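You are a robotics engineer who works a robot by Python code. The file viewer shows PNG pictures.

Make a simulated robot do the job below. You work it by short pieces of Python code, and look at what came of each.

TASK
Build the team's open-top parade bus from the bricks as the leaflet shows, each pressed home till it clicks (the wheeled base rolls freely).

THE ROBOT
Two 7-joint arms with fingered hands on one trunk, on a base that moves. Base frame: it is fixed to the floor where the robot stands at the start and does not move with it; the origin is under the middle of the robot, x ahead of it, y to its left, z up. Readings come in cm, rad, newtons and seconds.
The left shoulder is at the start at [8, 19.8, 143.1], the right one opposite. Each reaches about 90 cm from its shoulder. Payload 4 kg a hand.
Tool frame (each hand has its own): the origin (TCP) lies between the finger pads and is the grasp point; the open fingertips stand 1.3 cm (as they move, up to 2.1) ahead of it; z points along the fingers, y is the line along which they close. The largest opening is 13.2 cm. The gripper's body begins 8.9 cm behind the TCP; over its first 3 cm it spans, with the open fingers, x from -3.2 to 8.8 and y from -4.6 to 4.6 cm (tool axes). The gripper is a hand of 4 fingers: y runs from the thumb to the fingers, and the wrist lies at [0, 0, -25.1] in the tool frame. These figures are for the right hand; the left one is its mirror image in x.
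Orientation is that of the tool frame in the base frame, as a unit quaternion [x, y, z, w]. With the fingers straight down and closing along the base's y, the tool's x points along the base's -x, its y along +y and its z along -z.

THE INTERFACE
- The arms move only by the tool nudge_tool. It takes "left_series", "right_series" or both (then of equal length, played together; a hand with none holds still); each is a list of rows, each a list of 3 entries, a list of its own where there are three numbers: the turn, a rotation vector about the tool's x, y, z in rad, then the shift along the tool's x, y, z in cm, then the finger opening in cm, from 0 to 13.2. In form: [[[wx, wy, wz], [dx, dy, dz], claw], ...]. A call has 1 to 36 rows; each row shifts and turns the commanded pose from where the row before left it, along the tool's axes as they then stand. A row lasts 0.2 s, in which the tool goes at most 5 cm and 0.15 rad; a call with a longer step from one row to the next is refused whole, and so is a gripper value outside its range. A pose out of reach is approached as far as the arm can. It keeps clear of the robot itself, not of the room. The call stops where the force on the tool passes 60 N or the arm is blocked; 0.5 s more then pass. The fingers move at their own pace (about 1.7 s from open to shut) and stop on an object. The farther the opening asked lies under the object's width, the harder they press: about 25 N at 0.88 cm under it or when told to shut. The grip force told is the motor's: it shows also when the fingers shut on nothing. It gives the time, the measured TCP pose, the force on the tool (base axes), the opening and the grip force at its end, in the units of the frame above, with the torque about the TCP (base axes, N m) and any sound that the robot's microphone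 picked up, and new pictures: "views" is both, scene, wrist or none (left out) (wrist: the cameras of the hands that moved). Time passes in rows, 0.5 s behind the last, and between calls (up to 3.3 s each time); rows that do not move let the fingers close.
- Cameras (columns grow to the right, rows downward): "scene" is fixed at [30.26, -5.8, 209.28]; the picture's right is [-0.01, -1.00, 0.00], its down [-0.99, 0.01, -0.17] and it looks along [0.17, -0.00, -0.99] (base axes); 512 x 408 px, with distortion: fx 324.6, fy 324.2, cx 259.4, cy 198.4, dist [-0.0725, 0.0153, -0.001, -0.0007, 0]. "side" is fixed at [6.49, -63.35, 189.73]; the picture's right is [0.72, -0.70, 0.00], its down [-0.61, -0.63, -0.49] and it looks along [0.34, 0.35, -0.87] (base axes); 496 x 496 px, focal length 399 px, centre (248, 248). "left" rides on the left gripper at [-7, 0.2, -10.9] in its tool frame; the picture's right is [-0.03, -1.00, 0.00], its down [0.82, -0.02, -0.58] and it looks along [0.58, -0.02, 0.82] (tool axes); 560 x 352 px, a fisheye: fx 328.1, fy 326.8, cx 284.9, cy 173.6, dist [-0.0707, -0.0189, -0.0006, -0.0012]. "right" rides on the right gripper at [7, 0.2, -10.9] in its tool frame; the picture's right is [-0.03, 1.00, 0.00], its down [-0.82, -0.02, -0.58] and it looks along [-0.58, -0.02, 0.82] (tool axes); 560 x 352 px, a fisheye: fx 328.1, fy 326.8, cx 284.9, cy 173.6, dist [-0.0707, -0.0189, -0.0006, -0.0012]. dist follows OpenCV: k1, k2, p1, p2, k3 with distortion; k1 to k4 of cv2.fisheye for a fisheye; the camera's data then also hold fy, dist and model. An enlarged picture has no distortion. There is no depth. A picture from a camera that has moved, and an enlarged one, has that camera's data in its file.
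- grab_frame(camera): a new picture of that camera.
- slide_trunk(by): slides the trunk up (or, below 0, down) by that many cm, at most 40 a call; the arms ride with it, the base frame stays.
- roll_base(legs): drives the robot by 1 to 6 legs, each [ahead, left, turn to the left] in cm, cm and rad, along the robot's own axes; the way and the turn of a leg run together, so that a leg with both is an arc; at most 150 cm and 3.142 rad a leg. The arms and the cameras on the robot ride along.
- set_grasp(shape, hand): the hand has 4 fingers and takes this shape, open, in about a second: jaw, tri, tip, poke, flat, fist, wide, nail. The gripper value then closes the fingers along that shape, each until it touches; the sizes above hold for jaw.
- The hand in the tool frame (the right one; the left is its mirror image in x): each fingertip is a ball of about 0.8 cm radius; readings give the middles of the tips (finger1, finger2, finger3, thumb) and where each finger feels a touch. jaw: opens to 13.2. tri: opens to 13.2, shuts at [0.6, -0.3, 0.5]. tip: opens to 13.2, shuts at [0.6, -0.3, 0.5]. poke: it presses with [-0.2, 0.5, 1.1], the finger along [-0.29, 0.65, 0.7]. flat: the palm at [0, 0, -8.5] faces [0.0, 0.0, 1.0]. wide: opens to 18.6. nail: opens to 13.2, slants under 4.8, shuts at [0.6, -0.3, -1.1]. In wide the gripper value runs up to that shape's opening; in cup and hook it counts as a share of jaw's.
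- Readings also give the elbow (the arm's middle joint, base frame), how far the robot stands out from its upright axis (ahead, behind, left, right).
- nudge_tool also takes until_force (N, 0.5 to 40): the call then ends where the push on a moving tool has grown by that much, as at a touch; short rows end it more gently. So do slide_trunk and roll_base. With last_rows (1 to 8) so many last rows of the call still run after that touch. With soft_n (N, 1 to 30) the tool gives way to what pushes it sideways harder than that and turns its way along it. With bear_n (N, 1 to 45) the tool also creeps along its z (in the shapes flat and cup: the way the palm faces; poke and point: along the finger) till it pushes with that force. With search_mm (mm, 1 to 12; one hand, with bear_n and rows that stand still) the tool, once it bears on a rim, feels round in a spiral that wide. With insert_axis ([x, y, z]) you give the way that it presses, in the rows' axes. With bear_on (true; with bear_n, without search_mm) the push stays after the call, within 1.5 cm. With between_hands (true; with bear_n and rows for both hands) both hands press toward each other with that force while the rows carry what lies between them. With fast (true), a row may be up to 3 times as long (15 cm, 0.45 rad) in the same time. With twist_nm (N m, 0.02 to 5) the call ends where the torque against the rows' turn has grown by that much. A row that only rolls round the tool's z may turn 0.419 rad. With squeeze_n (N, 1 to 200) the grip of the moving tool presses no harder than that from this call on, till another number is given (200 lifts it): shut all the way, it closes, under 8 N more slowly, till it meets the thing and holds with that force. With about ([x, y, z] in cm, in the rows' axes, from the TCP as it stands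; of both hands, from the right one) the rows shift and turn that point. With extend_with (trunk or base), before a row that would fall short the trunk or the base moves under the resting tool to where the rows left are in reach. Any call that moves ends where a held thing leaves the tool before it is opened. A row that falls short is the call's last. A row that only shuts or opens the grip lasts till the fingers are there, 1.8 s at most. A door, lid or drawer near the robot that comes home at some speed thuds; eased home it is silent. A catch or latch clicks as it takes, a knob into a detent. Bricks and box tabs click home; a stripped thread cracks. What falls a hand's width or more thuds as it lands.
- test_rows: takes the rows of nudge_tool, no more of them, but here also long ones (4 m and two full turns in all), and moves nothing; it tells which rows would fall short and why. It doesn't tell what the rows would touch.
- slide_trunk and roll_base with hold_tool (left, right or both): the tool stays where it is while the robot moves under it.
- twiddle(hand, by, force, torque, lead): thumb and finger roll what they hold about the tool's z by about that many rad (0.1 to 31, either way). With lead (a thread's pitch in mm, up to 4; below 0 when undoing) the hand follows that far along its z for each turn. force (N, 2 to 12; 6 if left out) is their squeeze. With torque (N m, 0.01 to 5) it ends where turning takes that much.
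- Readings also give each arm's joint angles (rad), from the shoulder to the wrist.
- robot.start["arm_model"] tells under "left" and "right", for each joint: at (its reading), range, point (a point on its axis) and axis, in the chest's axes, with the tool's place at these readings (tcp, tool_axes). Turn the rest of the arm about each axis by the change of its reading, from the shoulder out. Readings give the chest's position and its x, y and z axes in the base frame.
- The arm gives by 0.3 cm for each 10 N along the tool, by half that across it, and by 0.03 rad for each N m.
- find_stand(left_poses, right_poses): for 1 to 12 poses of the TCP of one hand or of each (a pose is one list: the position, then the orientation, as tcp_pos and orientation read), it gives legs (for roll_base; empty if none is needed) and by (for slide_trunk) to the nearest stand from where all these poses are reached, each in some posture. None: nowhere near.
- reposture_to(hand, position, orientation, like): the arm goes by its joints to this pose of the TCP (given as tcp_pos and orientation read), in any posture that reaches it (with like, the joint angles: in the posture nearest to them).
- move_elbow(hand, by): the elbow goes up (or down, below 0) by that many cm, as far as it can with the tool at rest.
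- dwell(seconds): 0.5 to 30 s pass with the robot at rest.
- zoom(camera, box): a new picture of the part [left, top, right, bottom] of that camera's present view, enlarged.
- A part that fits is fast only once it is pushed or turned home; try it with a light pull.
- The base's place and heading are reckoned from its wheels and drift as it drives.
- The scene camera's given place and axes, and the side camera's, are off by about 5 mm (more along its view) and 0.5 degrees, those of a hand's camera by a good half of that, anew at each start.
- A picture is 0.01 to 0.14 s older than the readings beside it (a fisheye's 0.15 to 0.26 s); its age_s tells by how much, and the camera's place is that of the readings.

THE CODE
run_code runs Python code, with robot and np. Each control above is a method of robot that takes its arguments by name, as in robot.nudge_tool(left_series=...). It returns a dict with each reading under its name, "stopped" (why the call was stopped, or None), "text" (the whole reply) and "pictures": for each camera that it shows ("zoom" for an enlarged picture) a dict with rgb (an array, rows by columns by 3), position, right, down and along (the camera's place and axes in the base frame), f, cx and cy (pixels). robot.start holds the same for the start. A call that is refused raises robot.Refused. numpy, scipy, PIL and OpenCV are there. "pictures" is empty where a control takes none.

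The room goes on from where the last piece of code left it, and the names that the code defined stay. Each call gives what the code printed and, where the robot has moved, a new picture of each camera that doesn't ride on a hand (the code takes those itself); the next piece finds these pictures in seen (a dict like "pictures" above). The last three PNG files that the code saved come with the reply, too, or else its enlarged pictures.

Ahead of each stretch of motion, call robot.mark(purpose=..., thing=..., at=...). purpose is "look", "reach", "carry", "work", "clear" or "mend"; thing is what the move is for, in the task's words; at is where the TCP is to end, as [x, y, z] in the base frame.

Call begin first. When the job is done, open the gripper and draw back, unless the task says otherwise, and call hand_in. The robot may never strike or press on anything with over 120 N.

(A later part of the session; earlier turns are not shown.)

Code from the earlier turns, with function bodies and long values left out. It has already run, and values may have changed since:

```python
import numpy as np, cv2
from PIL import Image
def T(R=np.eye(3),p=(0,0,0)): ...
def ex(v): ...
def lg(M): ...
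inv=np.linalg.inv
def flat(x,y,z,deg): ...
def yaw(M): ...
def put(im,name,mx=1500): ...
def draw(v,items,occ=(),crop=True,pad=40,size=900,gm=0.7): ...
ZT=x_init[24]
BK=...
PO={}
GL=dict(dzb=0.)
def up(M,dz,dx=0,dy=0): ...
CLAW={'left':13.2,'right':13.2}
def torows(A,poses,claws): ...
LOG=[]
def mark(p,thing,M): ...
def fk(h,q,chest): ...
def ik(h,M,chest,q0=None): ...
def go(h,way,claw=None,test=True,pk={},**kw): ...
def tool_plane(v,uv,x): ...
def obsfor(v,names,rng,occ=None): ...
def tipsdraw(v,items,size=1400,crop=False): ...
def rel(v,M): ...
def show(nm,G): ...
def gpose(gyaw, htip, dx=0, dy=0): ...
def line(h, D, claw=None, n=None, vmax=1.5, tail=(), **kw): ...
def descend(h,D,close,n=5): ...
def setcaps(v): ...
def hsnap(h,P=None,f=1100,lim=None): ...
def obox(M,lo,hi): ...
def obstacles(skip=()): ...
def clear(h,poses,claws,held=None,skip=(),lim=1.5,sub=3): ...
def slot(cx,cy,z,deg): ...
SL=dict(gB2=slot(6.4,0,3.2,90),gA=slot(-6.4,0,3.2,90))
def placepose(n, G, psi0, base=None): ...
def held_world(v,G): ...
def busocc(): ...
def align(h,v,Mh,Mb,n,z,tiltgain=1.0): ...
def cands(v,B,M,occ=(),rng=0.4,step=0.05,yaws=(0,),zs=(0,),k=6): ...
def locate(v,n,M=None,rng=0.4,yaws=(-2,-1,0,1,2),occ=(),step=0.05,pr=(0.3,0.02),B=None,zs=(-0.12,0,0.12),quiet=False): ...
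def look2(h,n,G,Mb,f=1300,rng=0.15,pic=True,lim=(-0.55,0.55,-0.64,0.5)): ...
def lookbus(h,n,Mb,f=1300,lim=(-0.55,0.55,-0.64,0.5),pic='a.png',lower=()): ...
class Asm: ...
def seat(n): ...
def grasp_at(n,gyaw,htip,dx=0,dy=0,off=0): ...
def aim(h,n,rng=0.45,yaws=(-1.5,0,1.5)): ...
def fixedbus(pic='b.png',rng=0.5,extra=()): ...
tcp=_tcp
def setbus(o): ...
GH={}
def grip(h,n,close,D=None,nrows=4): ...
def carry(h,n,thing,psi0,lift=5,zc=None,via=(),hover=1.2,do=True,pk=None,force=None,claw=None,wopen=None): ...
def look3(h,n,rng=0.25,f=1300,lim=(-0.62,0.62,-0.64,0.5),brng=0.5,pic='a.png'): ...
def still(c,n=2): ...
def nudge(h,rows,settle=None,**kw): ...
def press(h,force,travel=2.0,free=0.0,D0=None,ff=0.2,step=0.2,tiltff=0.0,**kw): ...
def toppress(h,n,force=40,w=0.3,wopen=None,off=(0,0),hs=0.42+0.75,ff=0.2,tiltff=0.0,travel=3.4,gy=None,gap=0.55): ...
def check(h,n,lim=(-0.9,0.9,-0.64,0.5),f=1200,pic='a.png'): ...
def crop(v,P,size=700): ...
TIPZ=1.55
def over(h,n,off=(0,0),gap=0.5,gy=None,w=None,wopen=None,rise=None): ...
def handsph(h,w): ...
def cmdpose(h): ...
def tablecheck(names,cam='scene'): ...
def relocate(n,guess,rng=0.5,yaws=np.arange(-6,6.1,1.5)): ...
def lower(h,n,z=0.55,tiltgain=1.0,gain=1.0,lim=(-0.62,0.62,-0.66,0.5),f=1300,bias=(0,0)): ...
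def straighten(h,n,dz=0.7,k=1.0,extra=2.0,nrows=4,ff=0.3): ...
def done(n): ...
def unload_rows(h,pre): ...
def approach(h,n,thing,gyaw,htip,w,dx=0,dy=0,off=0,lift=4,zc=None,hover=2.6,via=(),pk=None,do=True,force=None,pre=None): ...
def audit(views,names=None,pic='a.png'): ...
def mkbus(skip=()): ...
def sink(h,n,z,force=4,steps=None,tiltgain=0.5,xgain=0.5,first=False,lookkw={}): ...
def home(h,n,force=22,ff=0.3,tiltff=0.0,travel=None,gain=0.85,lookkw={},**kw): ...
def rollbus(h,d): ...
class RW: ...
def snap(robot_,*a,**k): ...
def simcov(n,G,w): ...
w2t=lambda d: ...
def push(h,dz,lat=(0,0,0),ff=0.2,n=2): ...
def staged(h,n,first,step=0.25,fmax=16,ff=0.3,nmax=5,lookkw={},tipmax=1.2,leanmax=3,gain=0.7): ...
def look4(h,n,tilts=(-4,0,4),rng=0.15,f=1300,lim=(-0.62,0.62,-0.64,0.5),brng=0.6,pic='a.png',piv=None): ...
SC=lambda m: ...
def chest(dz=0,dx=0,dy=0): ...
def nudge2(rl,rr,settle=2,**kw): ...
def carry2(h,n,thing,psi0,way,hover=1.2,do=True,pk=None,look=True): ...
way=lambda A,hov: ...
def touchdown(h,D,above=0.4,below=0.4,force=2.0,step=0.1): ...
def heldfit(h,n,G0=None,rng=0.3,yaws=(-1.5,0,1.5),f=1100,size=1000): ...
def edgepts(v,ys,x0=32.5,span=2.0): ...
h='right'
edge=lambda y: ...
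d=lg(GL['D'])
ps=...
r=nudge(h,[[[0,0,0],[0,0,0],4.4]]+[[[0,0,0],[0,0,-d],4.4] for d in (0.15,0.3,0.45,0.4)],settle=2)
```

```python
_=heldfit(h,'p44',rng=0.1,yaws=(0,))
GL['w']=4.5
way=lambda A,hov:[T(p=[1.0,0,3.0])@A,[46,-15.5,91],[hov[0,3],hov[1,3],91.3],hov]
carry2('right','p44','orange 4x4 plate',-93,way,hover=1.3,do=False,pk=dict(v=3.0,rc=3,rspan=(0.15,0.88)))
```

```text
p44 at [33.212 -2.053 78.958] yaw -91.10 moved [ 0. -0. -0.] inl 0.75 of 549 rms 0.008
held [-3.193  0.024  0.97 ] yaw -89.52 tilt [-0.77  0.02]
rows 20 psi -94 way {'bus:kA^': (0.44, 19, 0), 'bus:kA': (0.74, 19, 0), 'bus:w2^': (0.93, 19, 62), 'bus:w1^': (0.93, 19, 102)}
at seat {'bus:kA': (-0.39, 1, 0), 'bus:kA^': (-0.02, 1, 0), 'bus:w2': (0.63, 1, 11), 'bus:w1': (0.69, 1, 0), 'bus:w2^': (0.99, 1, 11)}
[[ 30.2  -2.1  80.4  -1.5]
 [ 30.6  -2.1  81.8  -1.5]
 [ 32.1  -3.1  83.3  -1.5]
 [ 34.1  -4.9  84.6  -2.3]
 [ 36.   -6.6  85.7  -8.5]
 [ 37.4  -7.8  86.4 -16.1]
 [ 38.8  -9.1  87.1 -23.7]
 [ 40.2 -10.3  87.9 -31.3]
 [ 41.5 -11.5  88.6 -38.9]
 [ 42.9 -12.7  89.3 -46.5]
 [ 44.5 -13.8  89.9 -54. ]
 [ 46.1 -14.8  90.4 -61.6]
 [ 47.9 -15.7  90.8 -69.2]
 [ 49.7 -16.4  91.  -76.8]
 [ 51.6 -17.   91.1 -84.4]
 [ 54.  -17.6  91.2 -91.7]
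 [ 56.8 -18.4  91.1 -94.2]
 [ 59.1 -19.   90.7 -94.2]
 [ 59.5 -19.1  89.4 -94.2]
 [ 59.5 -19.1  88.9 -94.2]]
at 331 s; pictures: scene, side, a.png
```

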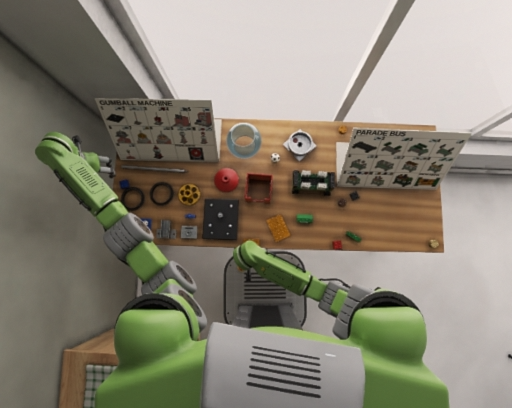

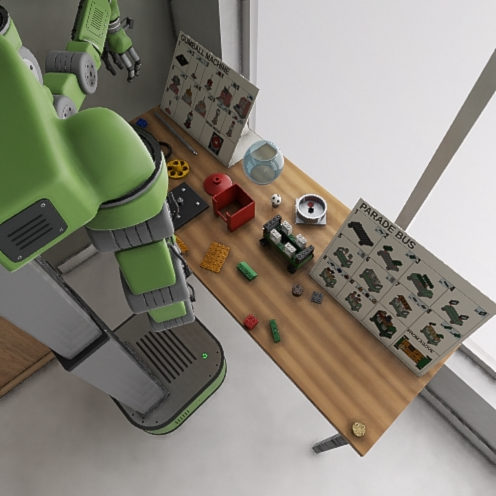

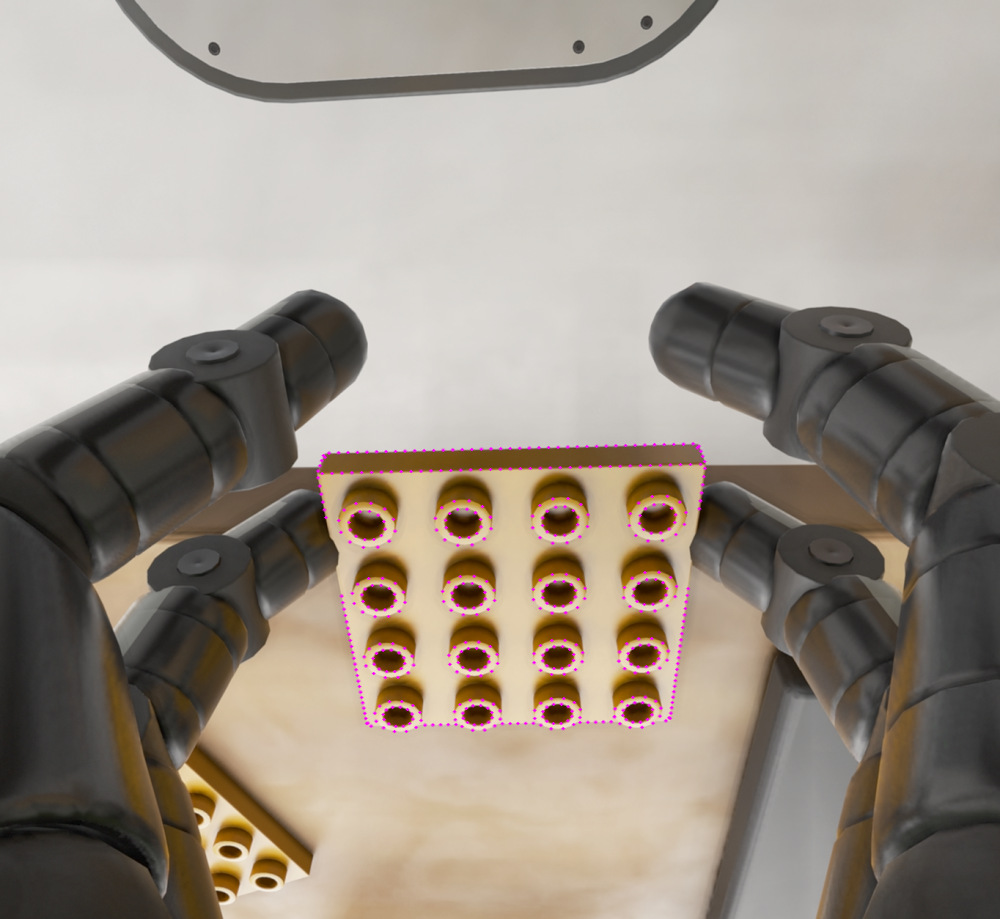

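```python
way=lambda A,hov:[T(p=[1.0,0,3.0])@A,[46,-15.5,91.2],[hov[0,3],hov[1,3],91.6],hov]
r=carry2('right','p44','orange 4x4 plate',-93,way,hover=1.3,pk=dict(v=3.0,rc=3,rspan=(0.15,0.88)))
assert not r['stopped']
_=look3('right','p44',lim=(-0.62,0.62,-0.64,0.55),f=1200)
```

```text
rows 20 psi -94 way {'bus:kA^': (0.44, 19, 0), 'bus:kA': (0.74, 19, 0), 'bus:w2^': (0.93, 19, 62), 'bus:w1^': (0.93, 19, 102)}
at seat {'bus:kA': (-0.39, 1, 0), 'bus:kA^': (-0.02, 1, 0), 'bus:w2': (0.63, 1, 11), 'bus:w1': (0.69, 1, 0), 'bus:w2^': (0.99, 1, 11)}
t 335.7 right [ 59.51 -19.13  89.09] psi -94.46 tilt [-0.28 -0.88] F [-0.2, -0.1, 0.4] Tq [-0.01, -0.02, 0.0] w 4.76 g 0.1  
    left_mean force: [0.4, 0.27, -0.39] | right_mean force: [0.04, 0.08, -0.14] | right_touch: [-, [-1.81, 3.24, 0.64], [-1.83, -3.18, 0.59], -] | right joints allow a turn about the tool's z of: [0.349, -5.76]
[[1.8, 2.9, 0.55], [-1.78, 3.57, 0.65], [-1.84, -3.53, 0.62], [1.89, -2.95, 0.54]] None
p44 at [ 59.273 -22.328  88.162] yaw 176.08 moved [0.012 0.009 0.021] inl 0.75 of 549 rms 0.008
bus at [ 59.019 -26.93   77.78 ] yaw -93.51 moved [0.061 0.138 0.037] inl 0.58 of 906 rms 0.010
held [-3.184  0.036  0.95 ] yaw -89.55 tilt [-1.15  0.1 ]
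>>> in slot frame [0.021 0.194 1.423] [-0.36  0.41 -0.4 ]  bus tilt [ 0.05 -0.01]
at 336 s; pictures: scene, side, a.png
```

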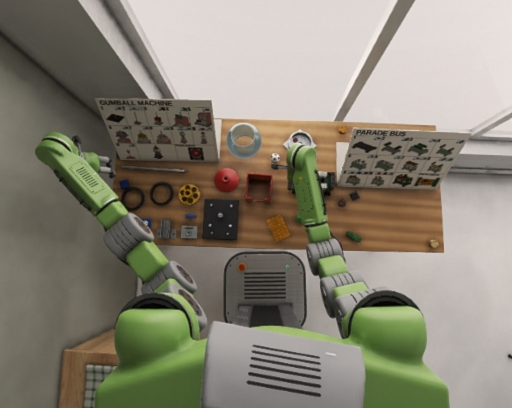

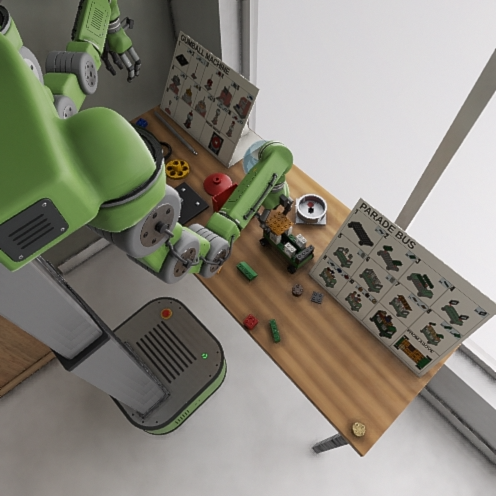

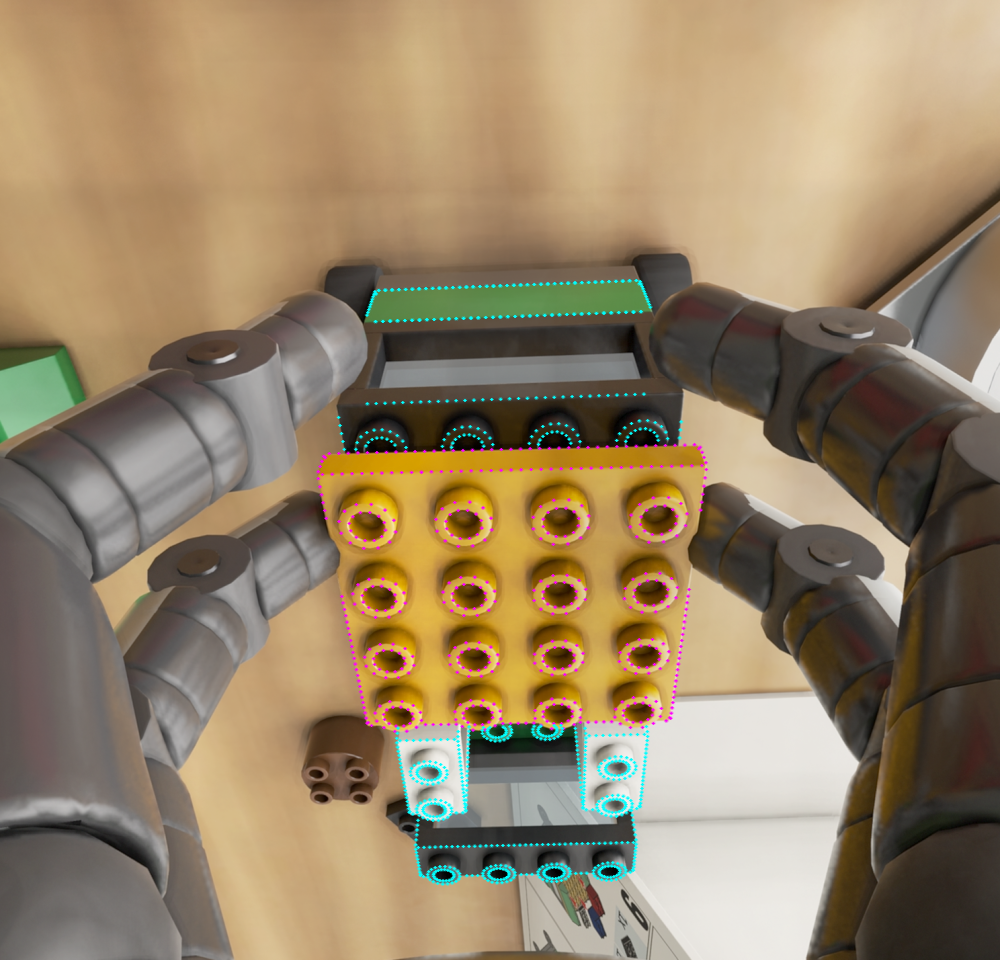

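```python
LK=dict(lim=(-0.62,0.62,-0.5,0.55),f=1300)
_=lower('right','p44',z=0.62,gain=0.9,tiltgain=0.7,**LK)
```

```text
move [ 0.19  -0.004  0.815  0.005 -0.004 -0.006]
t 336.8 right [ 59.45 -18.92  88.09] psi -94.14 tilt [-0.2  -1.13] F [-0.3, -0.1, 0.4] Tq [-0.03, 0.0, 0.01] w 4.76 g 0.1  
    left_mean force: [-0.12, -0.11, 0.28] | right_mean force: [0.52, -0.21, -0.17] | right_touch: [-, [-1.78, 3.22, 0.55], [-1.8, -3.24, 0.65], -] | right joints allow a turn about the tool's z of: [0.349, -5.76]
p44 at [ 59.127 -22.187  87.172] yaw 176.33 moved [-0.     0.005  0.002] inl 0.76 of 549 rms 0.008
bus at [ 58.819 -26.902  77.57 ] yaw -93.78 moved [-0.14   0.166 -0.174] inl 0.59 of 869 rms 0.010
held [-3.179  0.035  0.948] yaw -89.53 tilt [-1.2  0.1]
>>> in slot frame [0.006 0.014 0.612] [0.28 0.27 0.11]  bus tilt [-0.02  0.37]
at 337 s; pictures: scene, side, a.png
```

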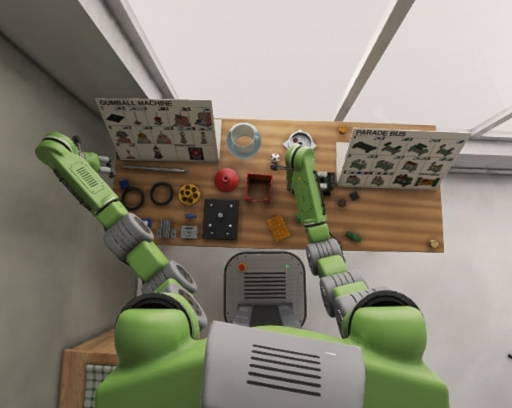

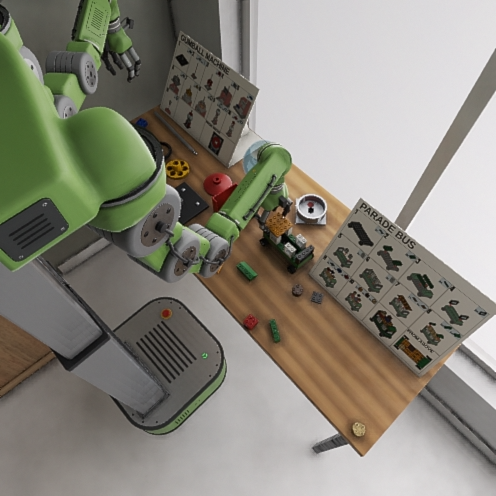

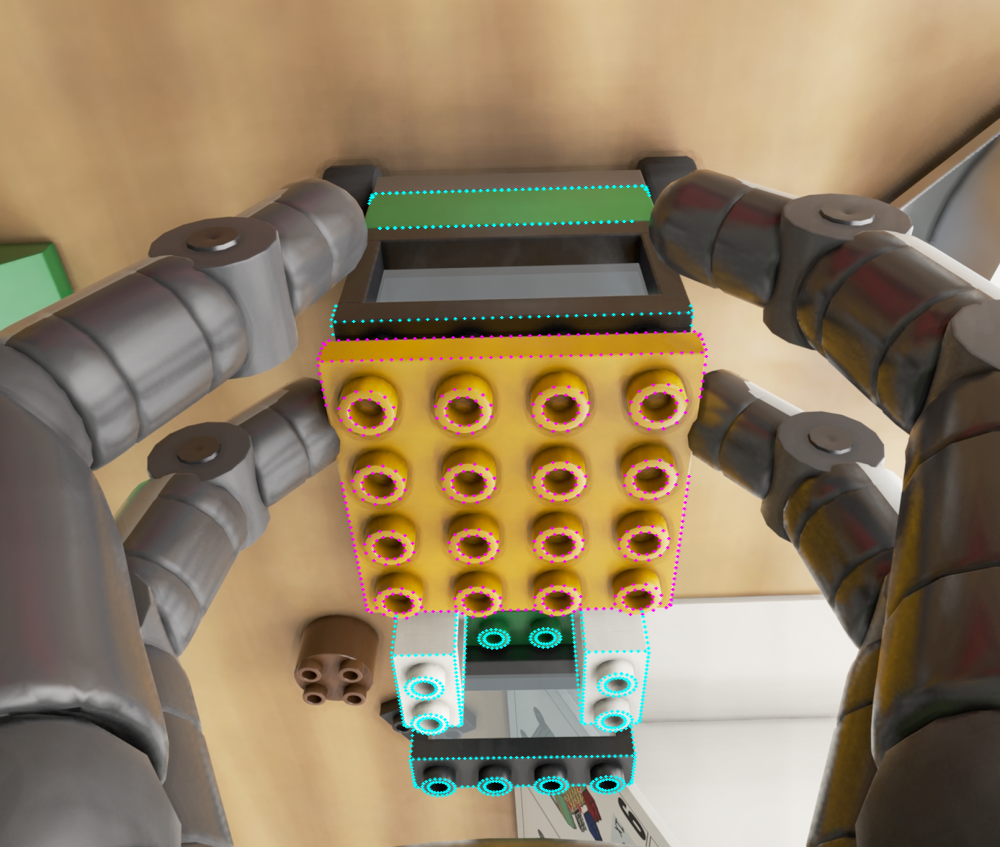

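```python
mark('work','orange 4x4 plate',up(tcp(h),-0.6))
r=nudge(h,[[[0,0,0],[0,0,0.15],4.4],[[0,0,0],[0,0,0.15],4.9],[[0,0,0],[0,0,0.15],4.9]],settle=2); print(r['right_fingertips'])
_=look3(h,'p44',rng=0.15,**LK)
```

```text
t 337.9 right [ 59.4  -18.89  88.01] psi -94.14 tilt [-0.29 -1.21] F [-0.2, -0.5, 4.1] Tq [-0.07, 0.05, 0.0] w 5.13 g 0.1  
    left_mean force: [0.41, 0.16, 0.66] | right_mean force: [-0.33, -0.16, 3.82] | right_touch: [-, [-1.79, 3.29, 0.57], [-1.78, -3.19, 0.6], -] | right joints allow a turn about the tool's z of: [0.349, -5.76]
[[1.77, 3.24, 0.49], [-1.78, 3.57, 0.65], [-1.84, -3.53, 0.62], [1.91, -3.34, 0.47]]
p44 at [ 59.25  -22.177  87.023] yaw 176.57 moved [ 0.007 -0.002  0.082] inl 0.76 of 550 rms 0.008
bus at [ 58.959 -26.961  77.729] yaw -93.37 moved [-0.     0.108 -0.015] inl 0.59 of 938 rms 0.010
held [-3.182  0.042  0.866] yaw -89.41 tilt [-0.62 -0.06]
>>> in slot frame [-0.009 -0.01   0.325] [ 0.78  0.21 -0.06]  bus tilt [-0.    0.11]
at 338 s; pictures: scene, side, a.png
```

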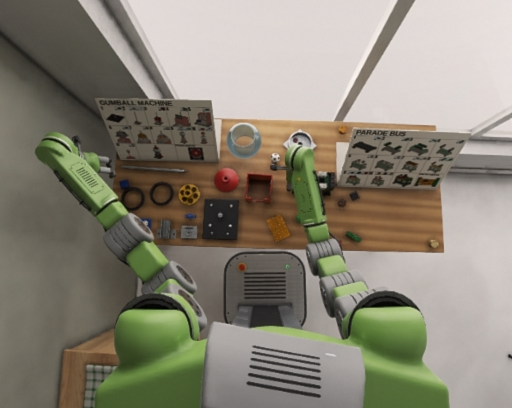

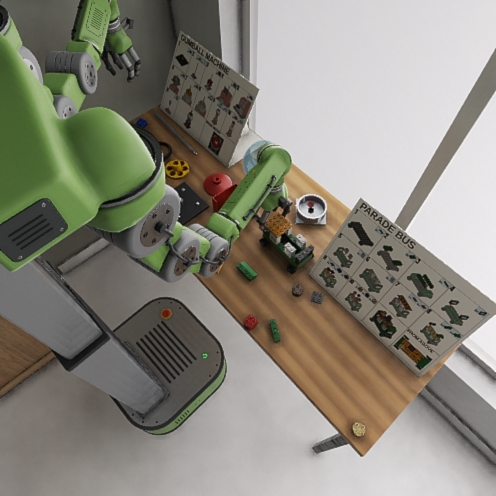

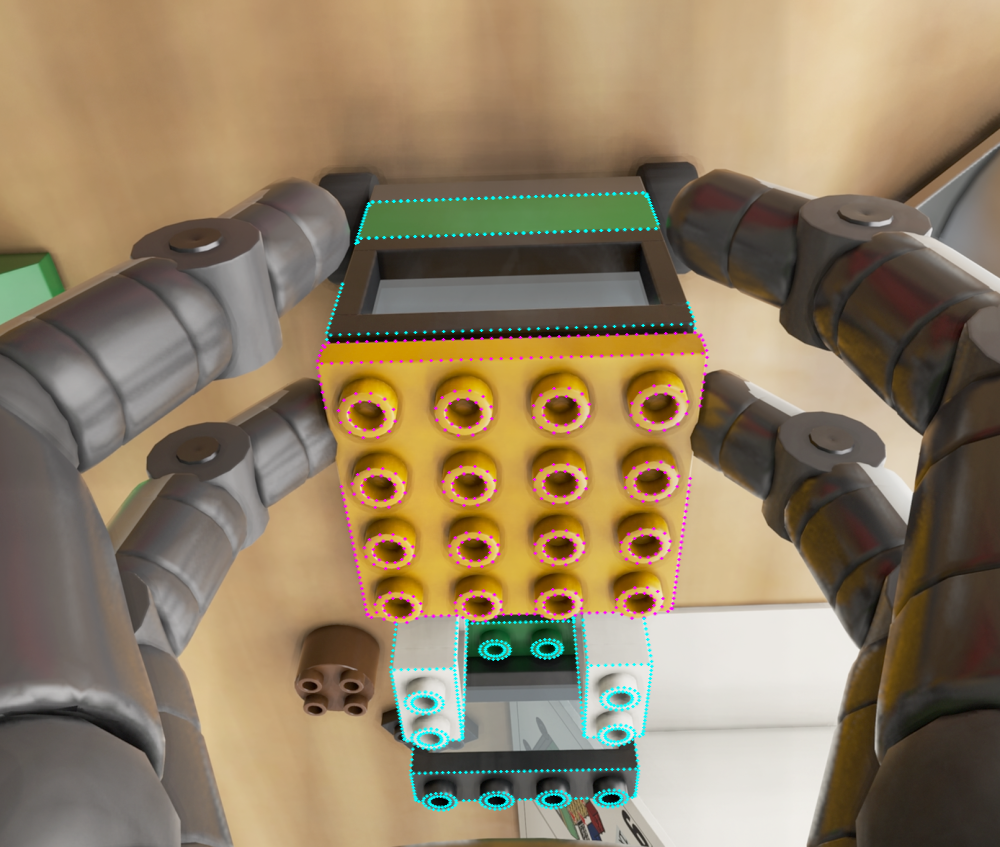

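```python
def overtop(h,n,gx,wopen,w,gap=0.25,gy=0.0,rise=2.45):
    """let go, then fingertips to just over the studs; gx,gy: where the brick's middle is to lie in the tool frame"""
    v,Mh,Mb=GL['look']; G=rel(v,Mh); Gb=rel(v,Mb); top=G[2,3]-BK[n].h-0.42
    lev=np.cross([0,0,-1.],Gb[:3,2]); lev[2]=0           # turn that sets the hand square to the bus
    sh=np.array([G[0,3]-gx,G[1,3]-gy]); zup=min(0,top-rise); zend=top-1.62-gap
    P=lambda a,z:ex(np.r_[0,0,0,lev*a])@T(p=[*(sh*a),z])
    ps=[P(0.15,zup*0.45),P(0.65,zup*0.9),P(1,zup),P(1,zup),P(1,(zup+zend)/2),P(1,zend)]
    rows=unload_rows(h,wopen)+torows(np.eye(4),ps,[wopen]*3+[w]*3)
    r=nudge(h,rows); print(r[h+'_fingertips']); return r
print(TIPZ)
r=overtop(h,'p44',-0.6,7.0,3.1)
def check2(h,n,z=0.3,rng=0.2,lim=(-0.7,0.7,-0.64,0.55),f=1200,brng=0.55):
    v=hsnap(h,f=f,lim=lim)
    Mb,m2=locate(v,'bus',PO['base'],occ=[(BK[n],PO['base']@SL[n])],rng=brng,yaws=(-1,0,1))
    Mh,m1=locate(v,n,Mb@SL[n]@T(p=[0,0,z]),rng=rng,yaws=(0,),pr=(0.3,0.1))
    Mb,m2=locate(v,'bus',Mb,occ=[(BK[n],Mh)],rng=0.1,yaws=(0,),quiet=True)
    E=lg(inv(Mb@SL[n])@Mh); show('in hand frame',rel(v,Mh)); print('>>> in slot frame',E[:3],np.degrees(E[3:]).round(2),' bus tilt',np.degrees(lg(inv(PO['base'])@Mb)[3:5]).round(2)); GL['look']=(v,Mh,Mb); GL['E']=E
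    put(draw(v,[(BK[n],Mh),(BK['bus'],Mb)],crop=False,size=1000),'a.png')
check2(h,'p44')
```

```text
1.55
t 342.8 right [ 59.36 -21.63  90.1 ] psi -94.14 tilt [0.26 0.4 ] F [1.0, -0.1, -0.3] Tq [-0.04, 0.03, -0.04] w 3.06 g 0.0  
    left_mean force: [-0.15, 0.24, -0.01] | right_mean force: [0.01, -0.24, -0.14] | right joints allow a turn about the tool's z of: [0.349, -5.585]
[[1.79, 2.26, 0.48], [-1.89, 2.33, 0.52], [-1.78, -2.32, 0.53], [1.85, -2.26, 0.52]]
bus at [ 58.84  -26.594  77.877] yaw -93.82 moved [-0.118  0.474  0.134] inl 0.16 of 1133 rms 0.013
p44 at [ 59.372 -21.534  87.044] yaw 175.96 moved [ 0.221  0.268 -0.092] inl 0.26 of 402 rms 0.012
in hand frame [0.048 0.008 3.074] yaw -89.95 tilt [ 0.23 -0.22]
>>> in slot frame [-0.202 -0.294  0.237] [-0.4  -0.63 -0.22]  bus tilt [ 0.04 -0.19]
at 343 s; pictures: scene, side, a.png
```

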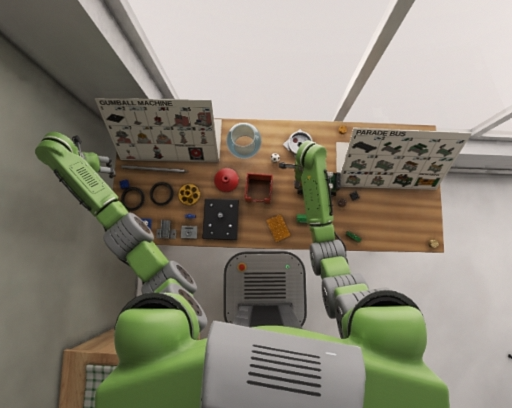

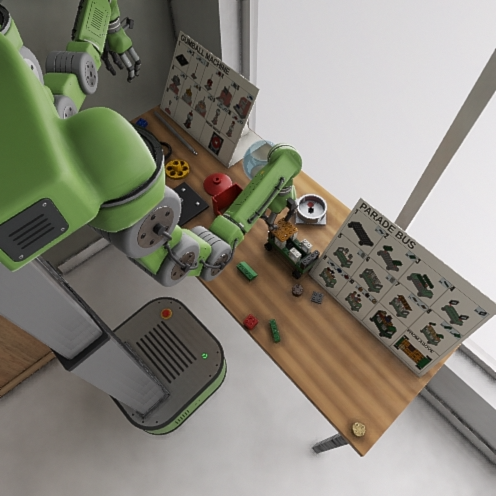

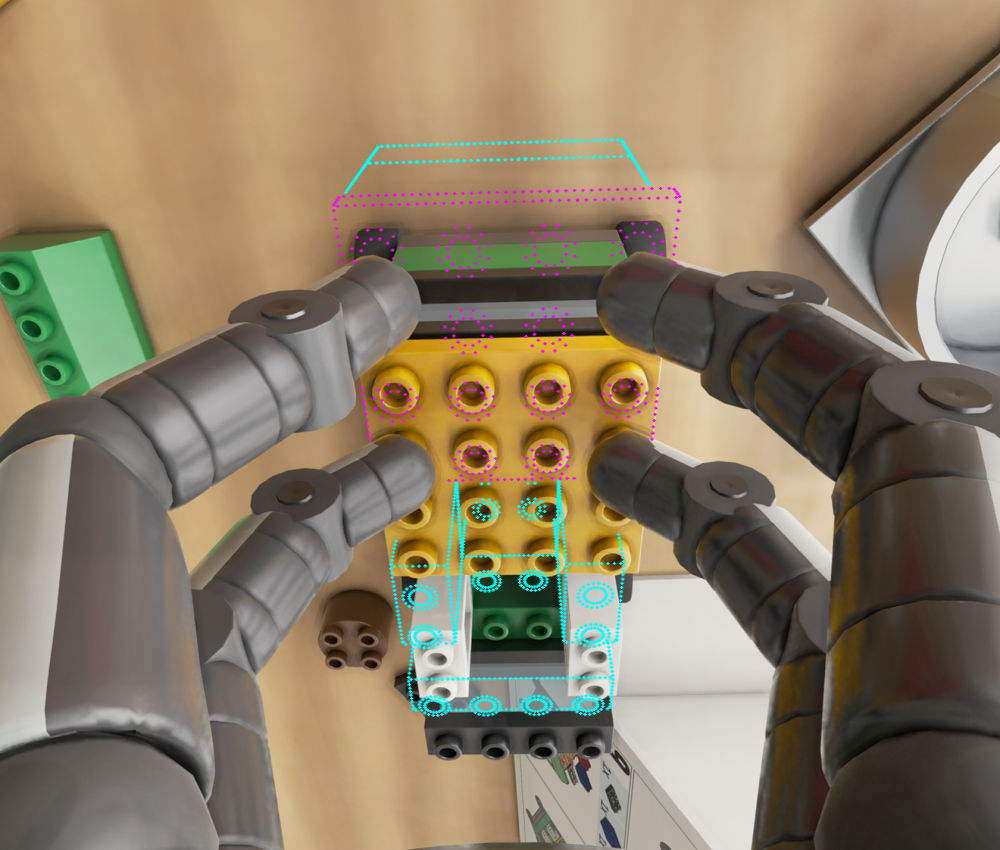

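```python
print(LOG[-1][:10]); old=PO['base'].copy()
best=None
vh=GL['look'][0]
for s in (2.2,2.7,3.2):
    M0=old@T(p=[s,0,0]); M,m=locate(vh,'bus',M0,occ=[(BK['p44'],M0@SL['p44'])],rng=0.3,yaws=(-1,0,1))
    if m is not None and (best is None or SC(m)>best[0]): best=(SC(m),M)
M=best[1]; PO['base']=flat(M[0,3],M[1,3],ZT,yaw(M))
check2(h,'p44',brng=0.2)
z=robot.zoom(camera='side',box=[270,225,340,295]); Image.fromarray(z['pictures']['zoom']['rgb']).resize((900,900),Image.LANCZOS).save('b.png')
z=robot.zoom(camera='scene',box=[310,160,370,208]); a=Image.fromarray(z['pictures']['zoom']['rgb']); a.resize((1000,int(1000*a.size[1]/a.size[0])),Image.LANCZOS).save('c.png')
```

```text
t: 342.8
l
bus at [ 58.857 -29.335  77.74 ] yaw -93.66 moved [ 0.039 -0.072 -0.004] inl 0.60 of 986 rms 0.010
bus at [ 58.857 -29.323  77.748] yaw -93.67 moved [0.071 0.44  0.005] inl 0.60 of 953 rms 0.010
bus at [ 58.826 -30.056  77.659] yaw -93.65 moved [ 0.072  0.206 -0.085] inl 0.30 of 913 rms 0.011
bus at [ 58.856 -29.336  77.74 ] yaw -93.67 moved [-0.002 -0.013 -0.004] inl 0.60 of 976 rms 0.010
p44 at [ 59.184 -24.547  87.074] yaw 176.24 moved [0.023 0.013 0.067] inl 0.74 of 383 rms 0.008
in hand frame [-2.97   0.035  3.02 ] yaw -89.67 tilt [0.91 0.43]
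>>> in slot frame [-0.024 -0.011  0.382] [ 0.47  0.04 -0.1 ]  bus tilt [ 0.02 -0.  ]
at 343 s; pictures: a.png, b.png, c.png
```

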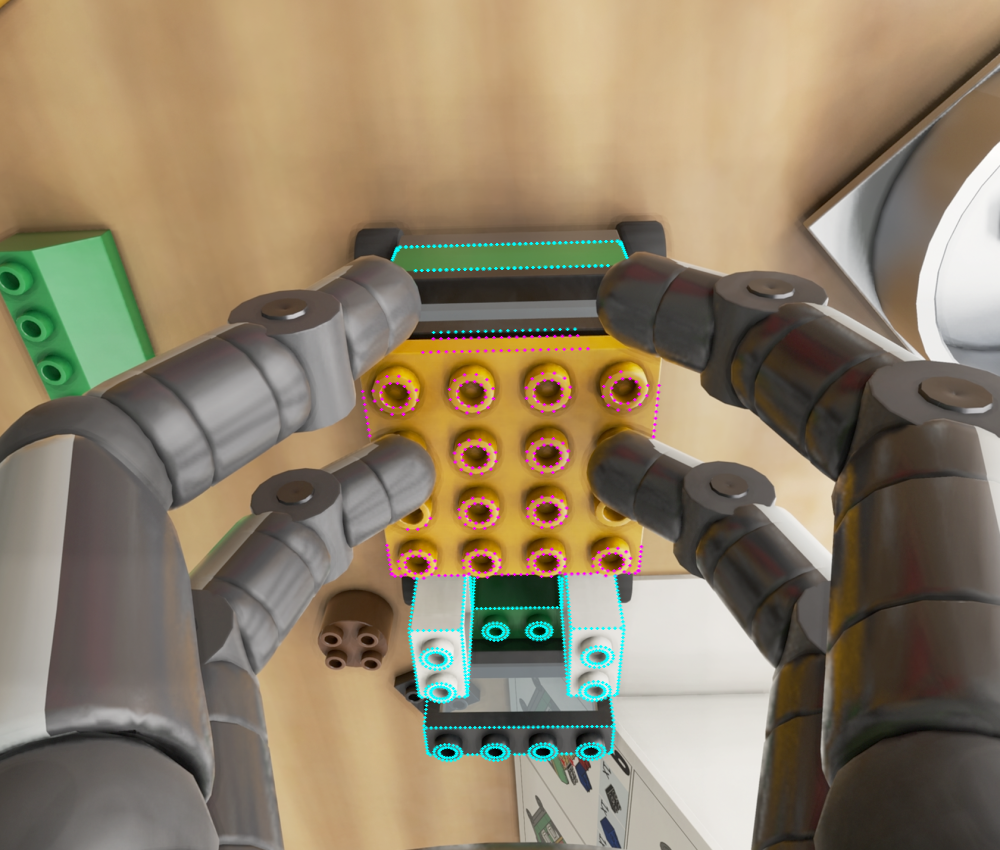

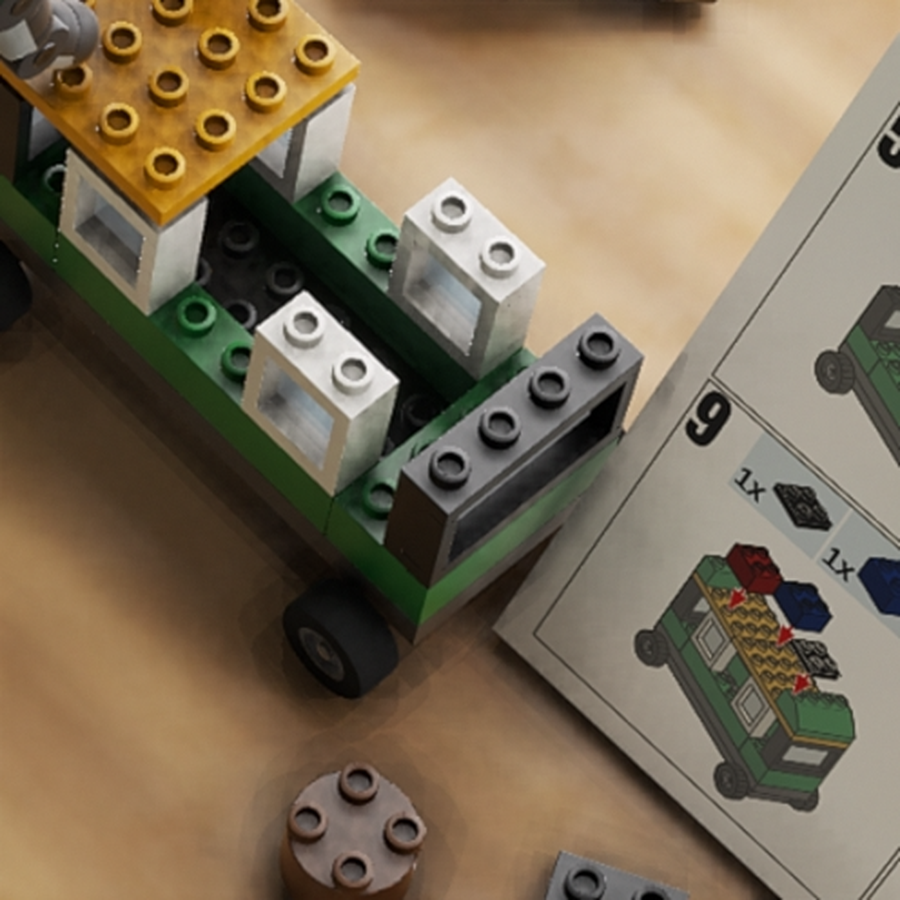

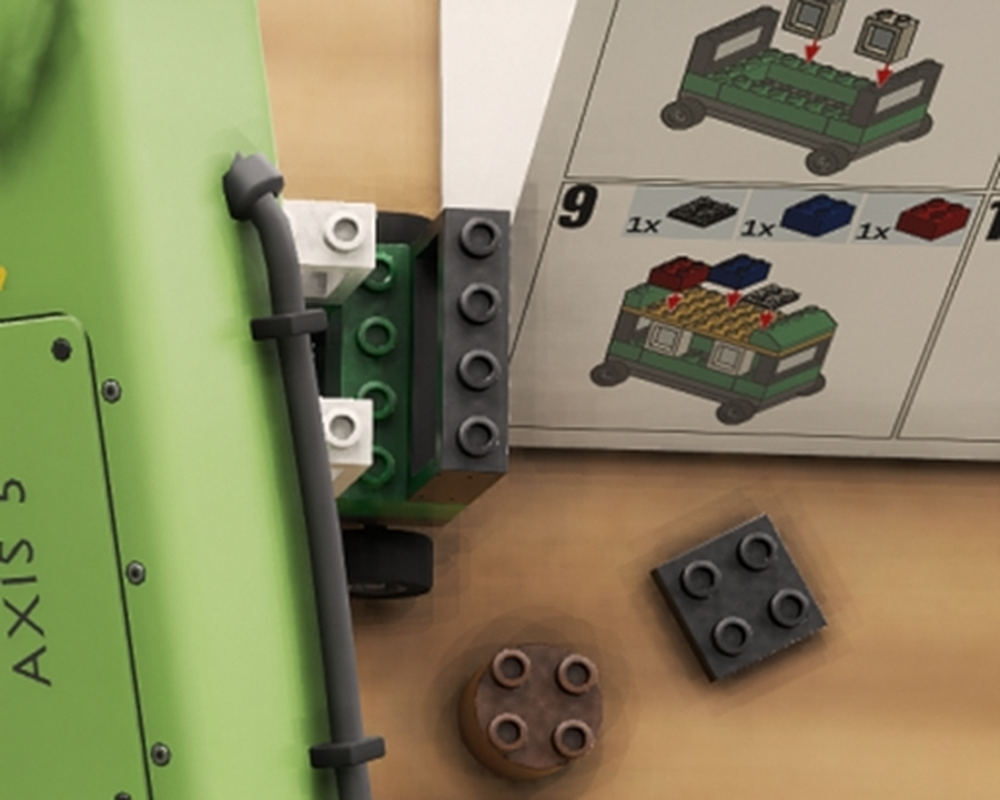

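```python
v,Mh,Mb=GL['look']; G=rel(v,Mh); mark('work','orange 4x4 plate',tcp(h)@T(p=[G[0,3]+0.6,0,0.7]))
dx=G[0,3]+0.62; dy=G[1,3]
ps=[T(p=[dx*a,dy*a,z]) for a,z in((0.15,-0.12),(0.5,-0.15),(0.85,-0.12),(1,0),(1,0.08))]
r=nudge(h,torows(np.eye(4),ps,[3.1]*5)); check2(h,'p44',brng=0.3)
```

```text
t 344.5 right [ 59.4  -23.92  89.94] psi -94.14 tilt [0.26 0.4 ] F [0.3, -0.4, 0.0] Tq [-0.03, 0.05, 0.04] w 3.06 g 0.0  
    left_mean force: [0.23, 0.07, 0.03] | right_mean force: [0.12, 0.05, -0.22] | right joints allow a turn about the tool's z of: [0.524, -5.585]
bus at [ 58.84  -29.247  77.725] yaw -93.59 moved [-0.017  0.076 -0.019] inl 0.61 of 1128 rms 0.010
p44 at [ 59.128 -24.478  87.039] yaw 176.36 moved [-0.002 -0.013  0.05 ] inl 0.69 of 366 rms 0.009
in hand frame [-0.443 -0.038  2.829] yaw -89.68 tilt [1.11 0.1 ]
>>> in slot frame [0.001 0.013 0.35 ] [ 0.69 -0.17 -0.06]  bus tilt [0.07 0.06]
at 345 s; pictures: scene, side, a.png
```

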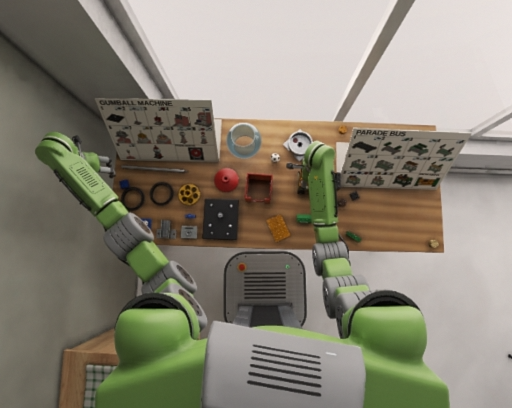

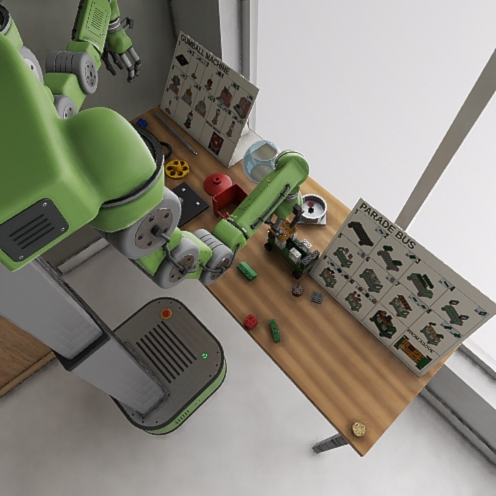

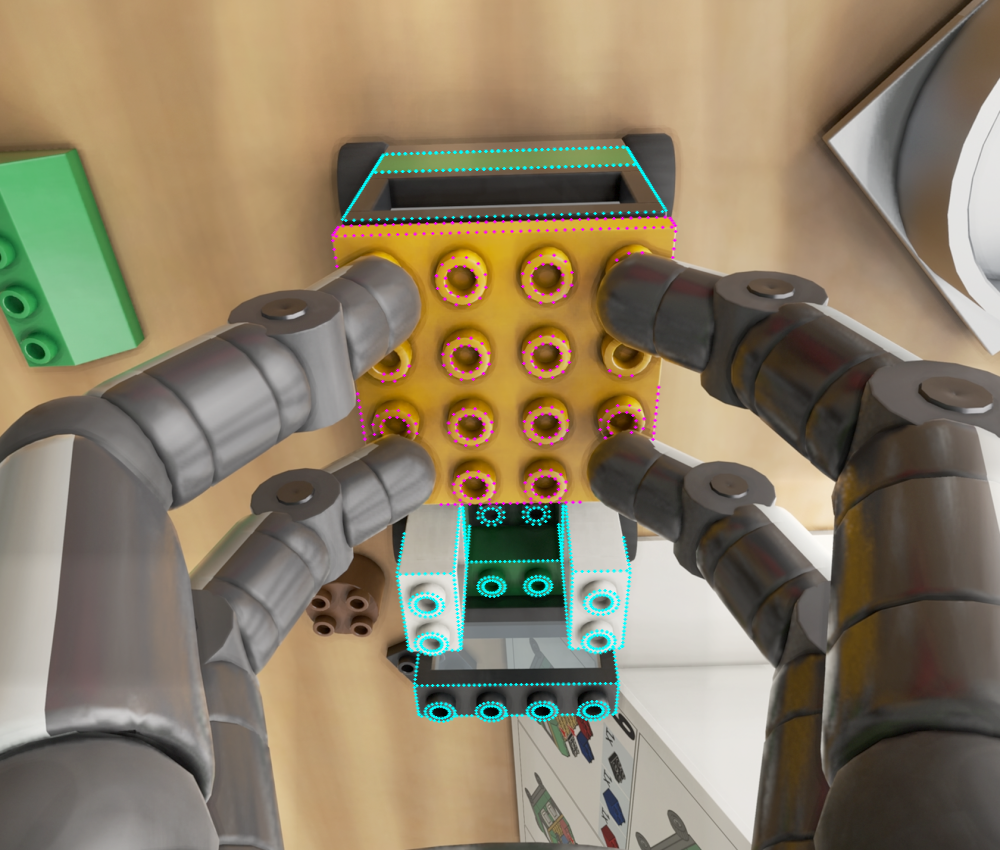

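```python
r=press(h,27,travel=2.4,free=0.3,D0=T(p=[0.13,0,0.05]),ff=0.25)
check2(h,'p44',z=0.1,brng=0.4); print(GL['click'])
```

```text
t 347.4 right [ 59.39 -23.83  89.62] psi -94.30 tilt [0.08 0.08] F [0.8, -0.4, 3.0] Tq [-0.04, -0.01, 0.01] w 2.94 g 0.0 STOP stopped in row 12 (right hand): the force on the tool changed by as much as was asked; the commanded pose now lies on the row's line, as far along as the tool got
    right_touch: [[1.7, 2.39, 1.49], [-1.56, 2.37, 1.49], [-1.52, -2.27, 1.48], -] | right joints allow a turn about the tool's z of: [0.524, -5.585] | heard: click | stopped in row 12 (right hand): the force on the tool changed by as much as was asked; the commanded pose now lies on the row's line, as far along as the tool got
[[1.86, 2.4, 0.61], [-1.77, 2.51, 0.53], [-1.76, -2.26, 0.61], [1.8, -2.34, 0.59]]
bus at [ 58.618 -29.175  77.791] yaw -93.69 moved [-0.239  0.147  0.047] inl 0.61 of 1141 rms 0.010
p44 at [ 58.912 -24.399  86.742] yaw 176.27 moved [-0.001 -0.006 -0.113] inl 0.69 of 372 rms 0.009
in hand frame [-0.528 -0.288  2.857] yaw -89.52 tilt [ 0.18 -0.24]
>>> in slot frame [ 0.     0.007 -0.011] [ 0.14 -0.37 -0.04]  bus tilt [0.09 0.04]
True
at 347 s; pictures: scene, side, a.png
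```

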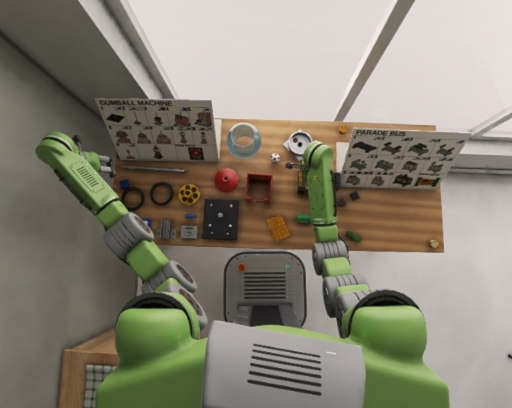

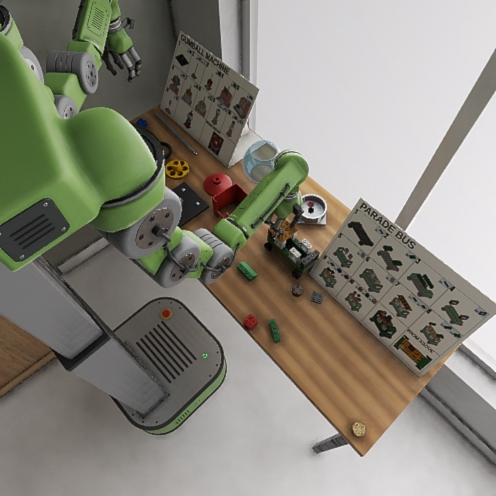

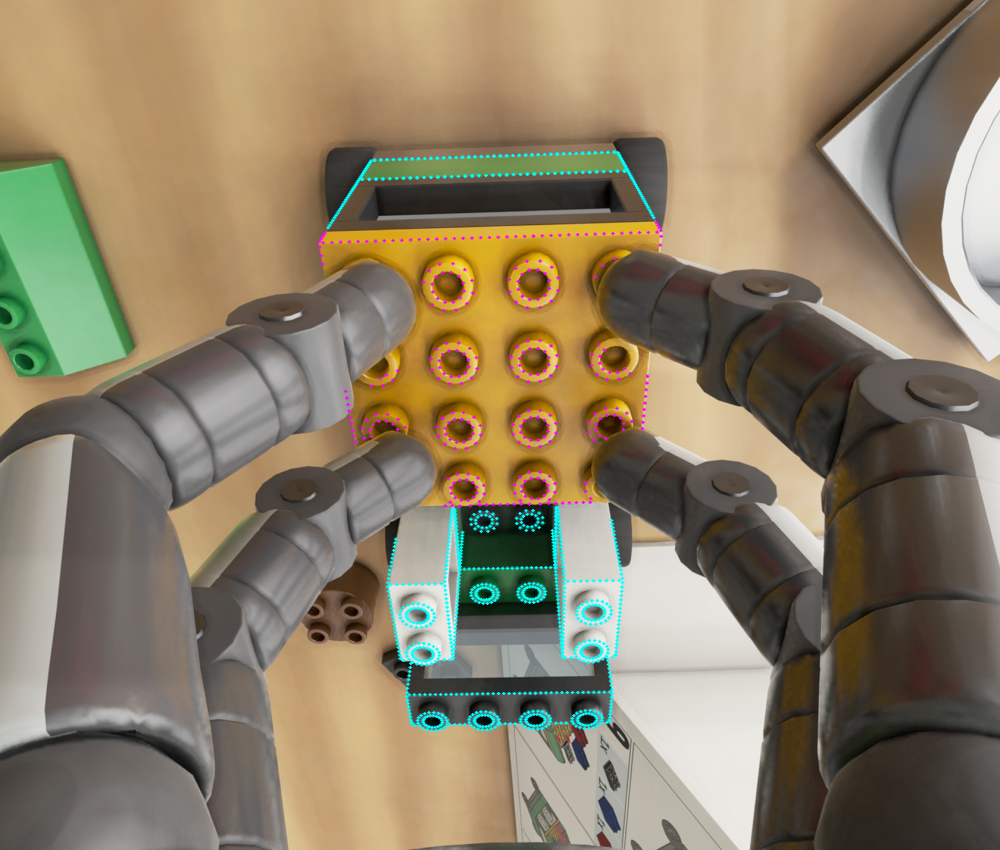

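```python
done('p44')
A=tcp(h); dvec=-PO['base'][:3,0]*3.5; mark('mend','bus',T(p=dvec)@A)
u=np.linspace(0,1,9)[1:]; s=u*u*(3-2*u)
ps=[T(p=dvec*k+[0,0,-0.05])@A for k in s]
r=nudge(h,torows(A,ps,[CLAW[h]]*len(ps)))
PO['base']=T(p=dvec)@PO['base']
v=hsnap(h,f=1200,lim=(-0.7,0.7,-0.64,0.55)); Mb,m=locate(v,'bus',PO['base'],rng=0.5,yaws=(-1,0,1)); PO['base']=flat(Mb[0,3],Mb[1,3],ZT,yaw(Mb))
put(draw(v,[(BK['bus'],Mb)],crop=False,size=800),'a.png')
```

```text
t 349.8 right [ 59.5  -20.25  89.42] psi -94.30 tilt [0.08 0.08] F [-0.5, -0.3, 2.1] Tq [0.02, -0.04, 0.01] w 3.16 g 0.0  
    left_mean force: [-0.34, -0.39, 0.08] | right_mean force: [-0.4, 0.09, 2.12] | right_touch: [[1.69, 2.24, 1.39], [-1.65, 2.22, 1.47], -, -] | right joints allow a turn about the tool's z of: [0.349, -5.76]
bus at [ 59.076 -25.525  77.69 ] yaw -93.66 moved [ 0.232  0.159 -0.054] inl 0.63 of 1502 rms 0.010
at 350 s; pictures: scene, side, a.png
```

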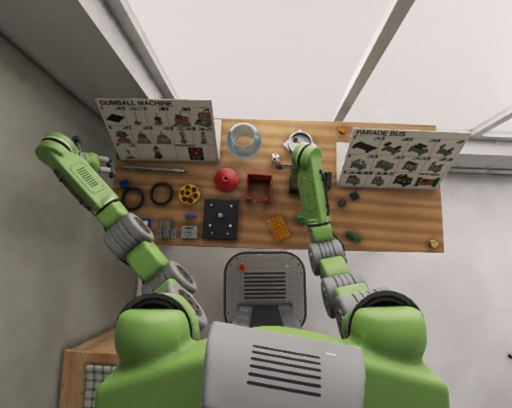

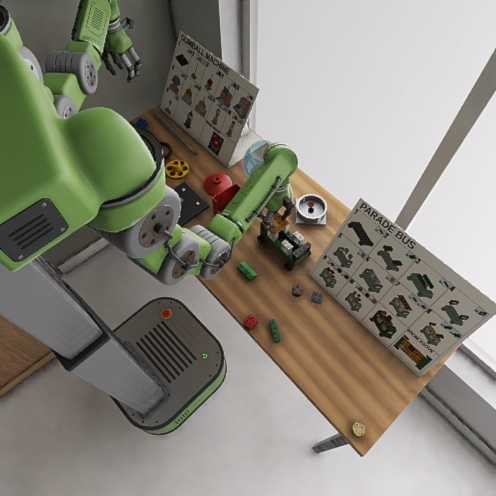

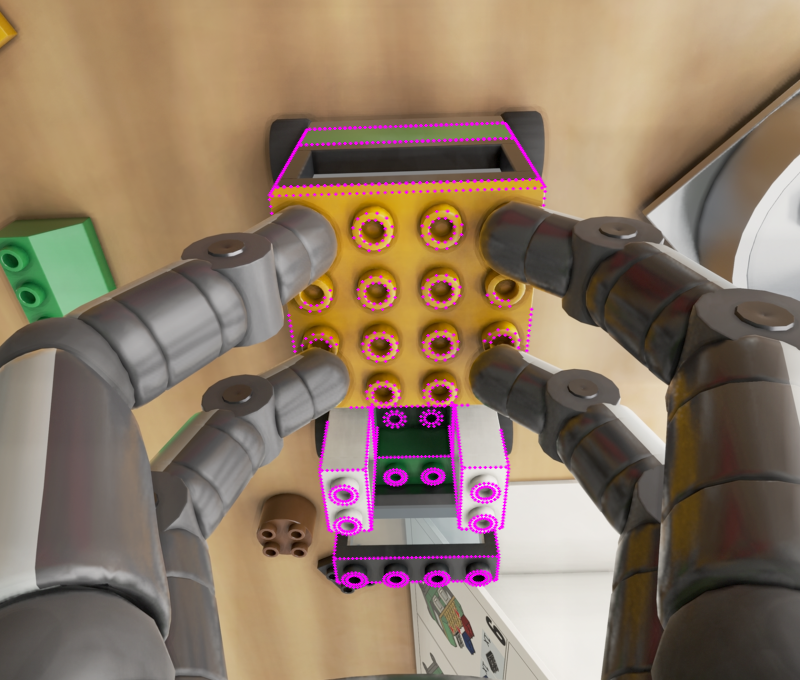

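```python
D=approach('right','p46','orange 4x6 plate',0,1.22,7.4,dx=1.7,lift=3.2,zc=88,via=[[48,-16,92.5]],force=117,pk=dict(rspan=(0.15,0.8),w=0.148,cspan=(0.25,0.7)))
```

```text
rows 21 psi 23 way {'bus:p44^': (0.61, 0, 11)}
at grasp {}
t 354.6 right [ 42.22 -12.47  82.21] psi 23.07 tilt [-0.22 -0.05] F [0.0, -0.1, 0.7] Tq [-0.02, 0.02, -0.03] w 7.36 g 0.2  
    left_mean force: [0.01, 0.06, 0.15] | right_mean force: [0.27, 0.0, -0.68] | right joints allow a turn about the tool's z of: [1.92, -4.014]
p46 at [ 40.705 -13.055  77.829] yaw 22.92 moved [-0.135  0.03   0.086] inl 0.83 of 724 rms 0.007
brick [ 1.637 -0.016  4.447] yaw -0.25 tilt [-0.11 -0.01]
to go [-0.063 -0.02   2.727  0.002 -0.     0.004]
at 355 s; pictures: scene, side, a.png
```

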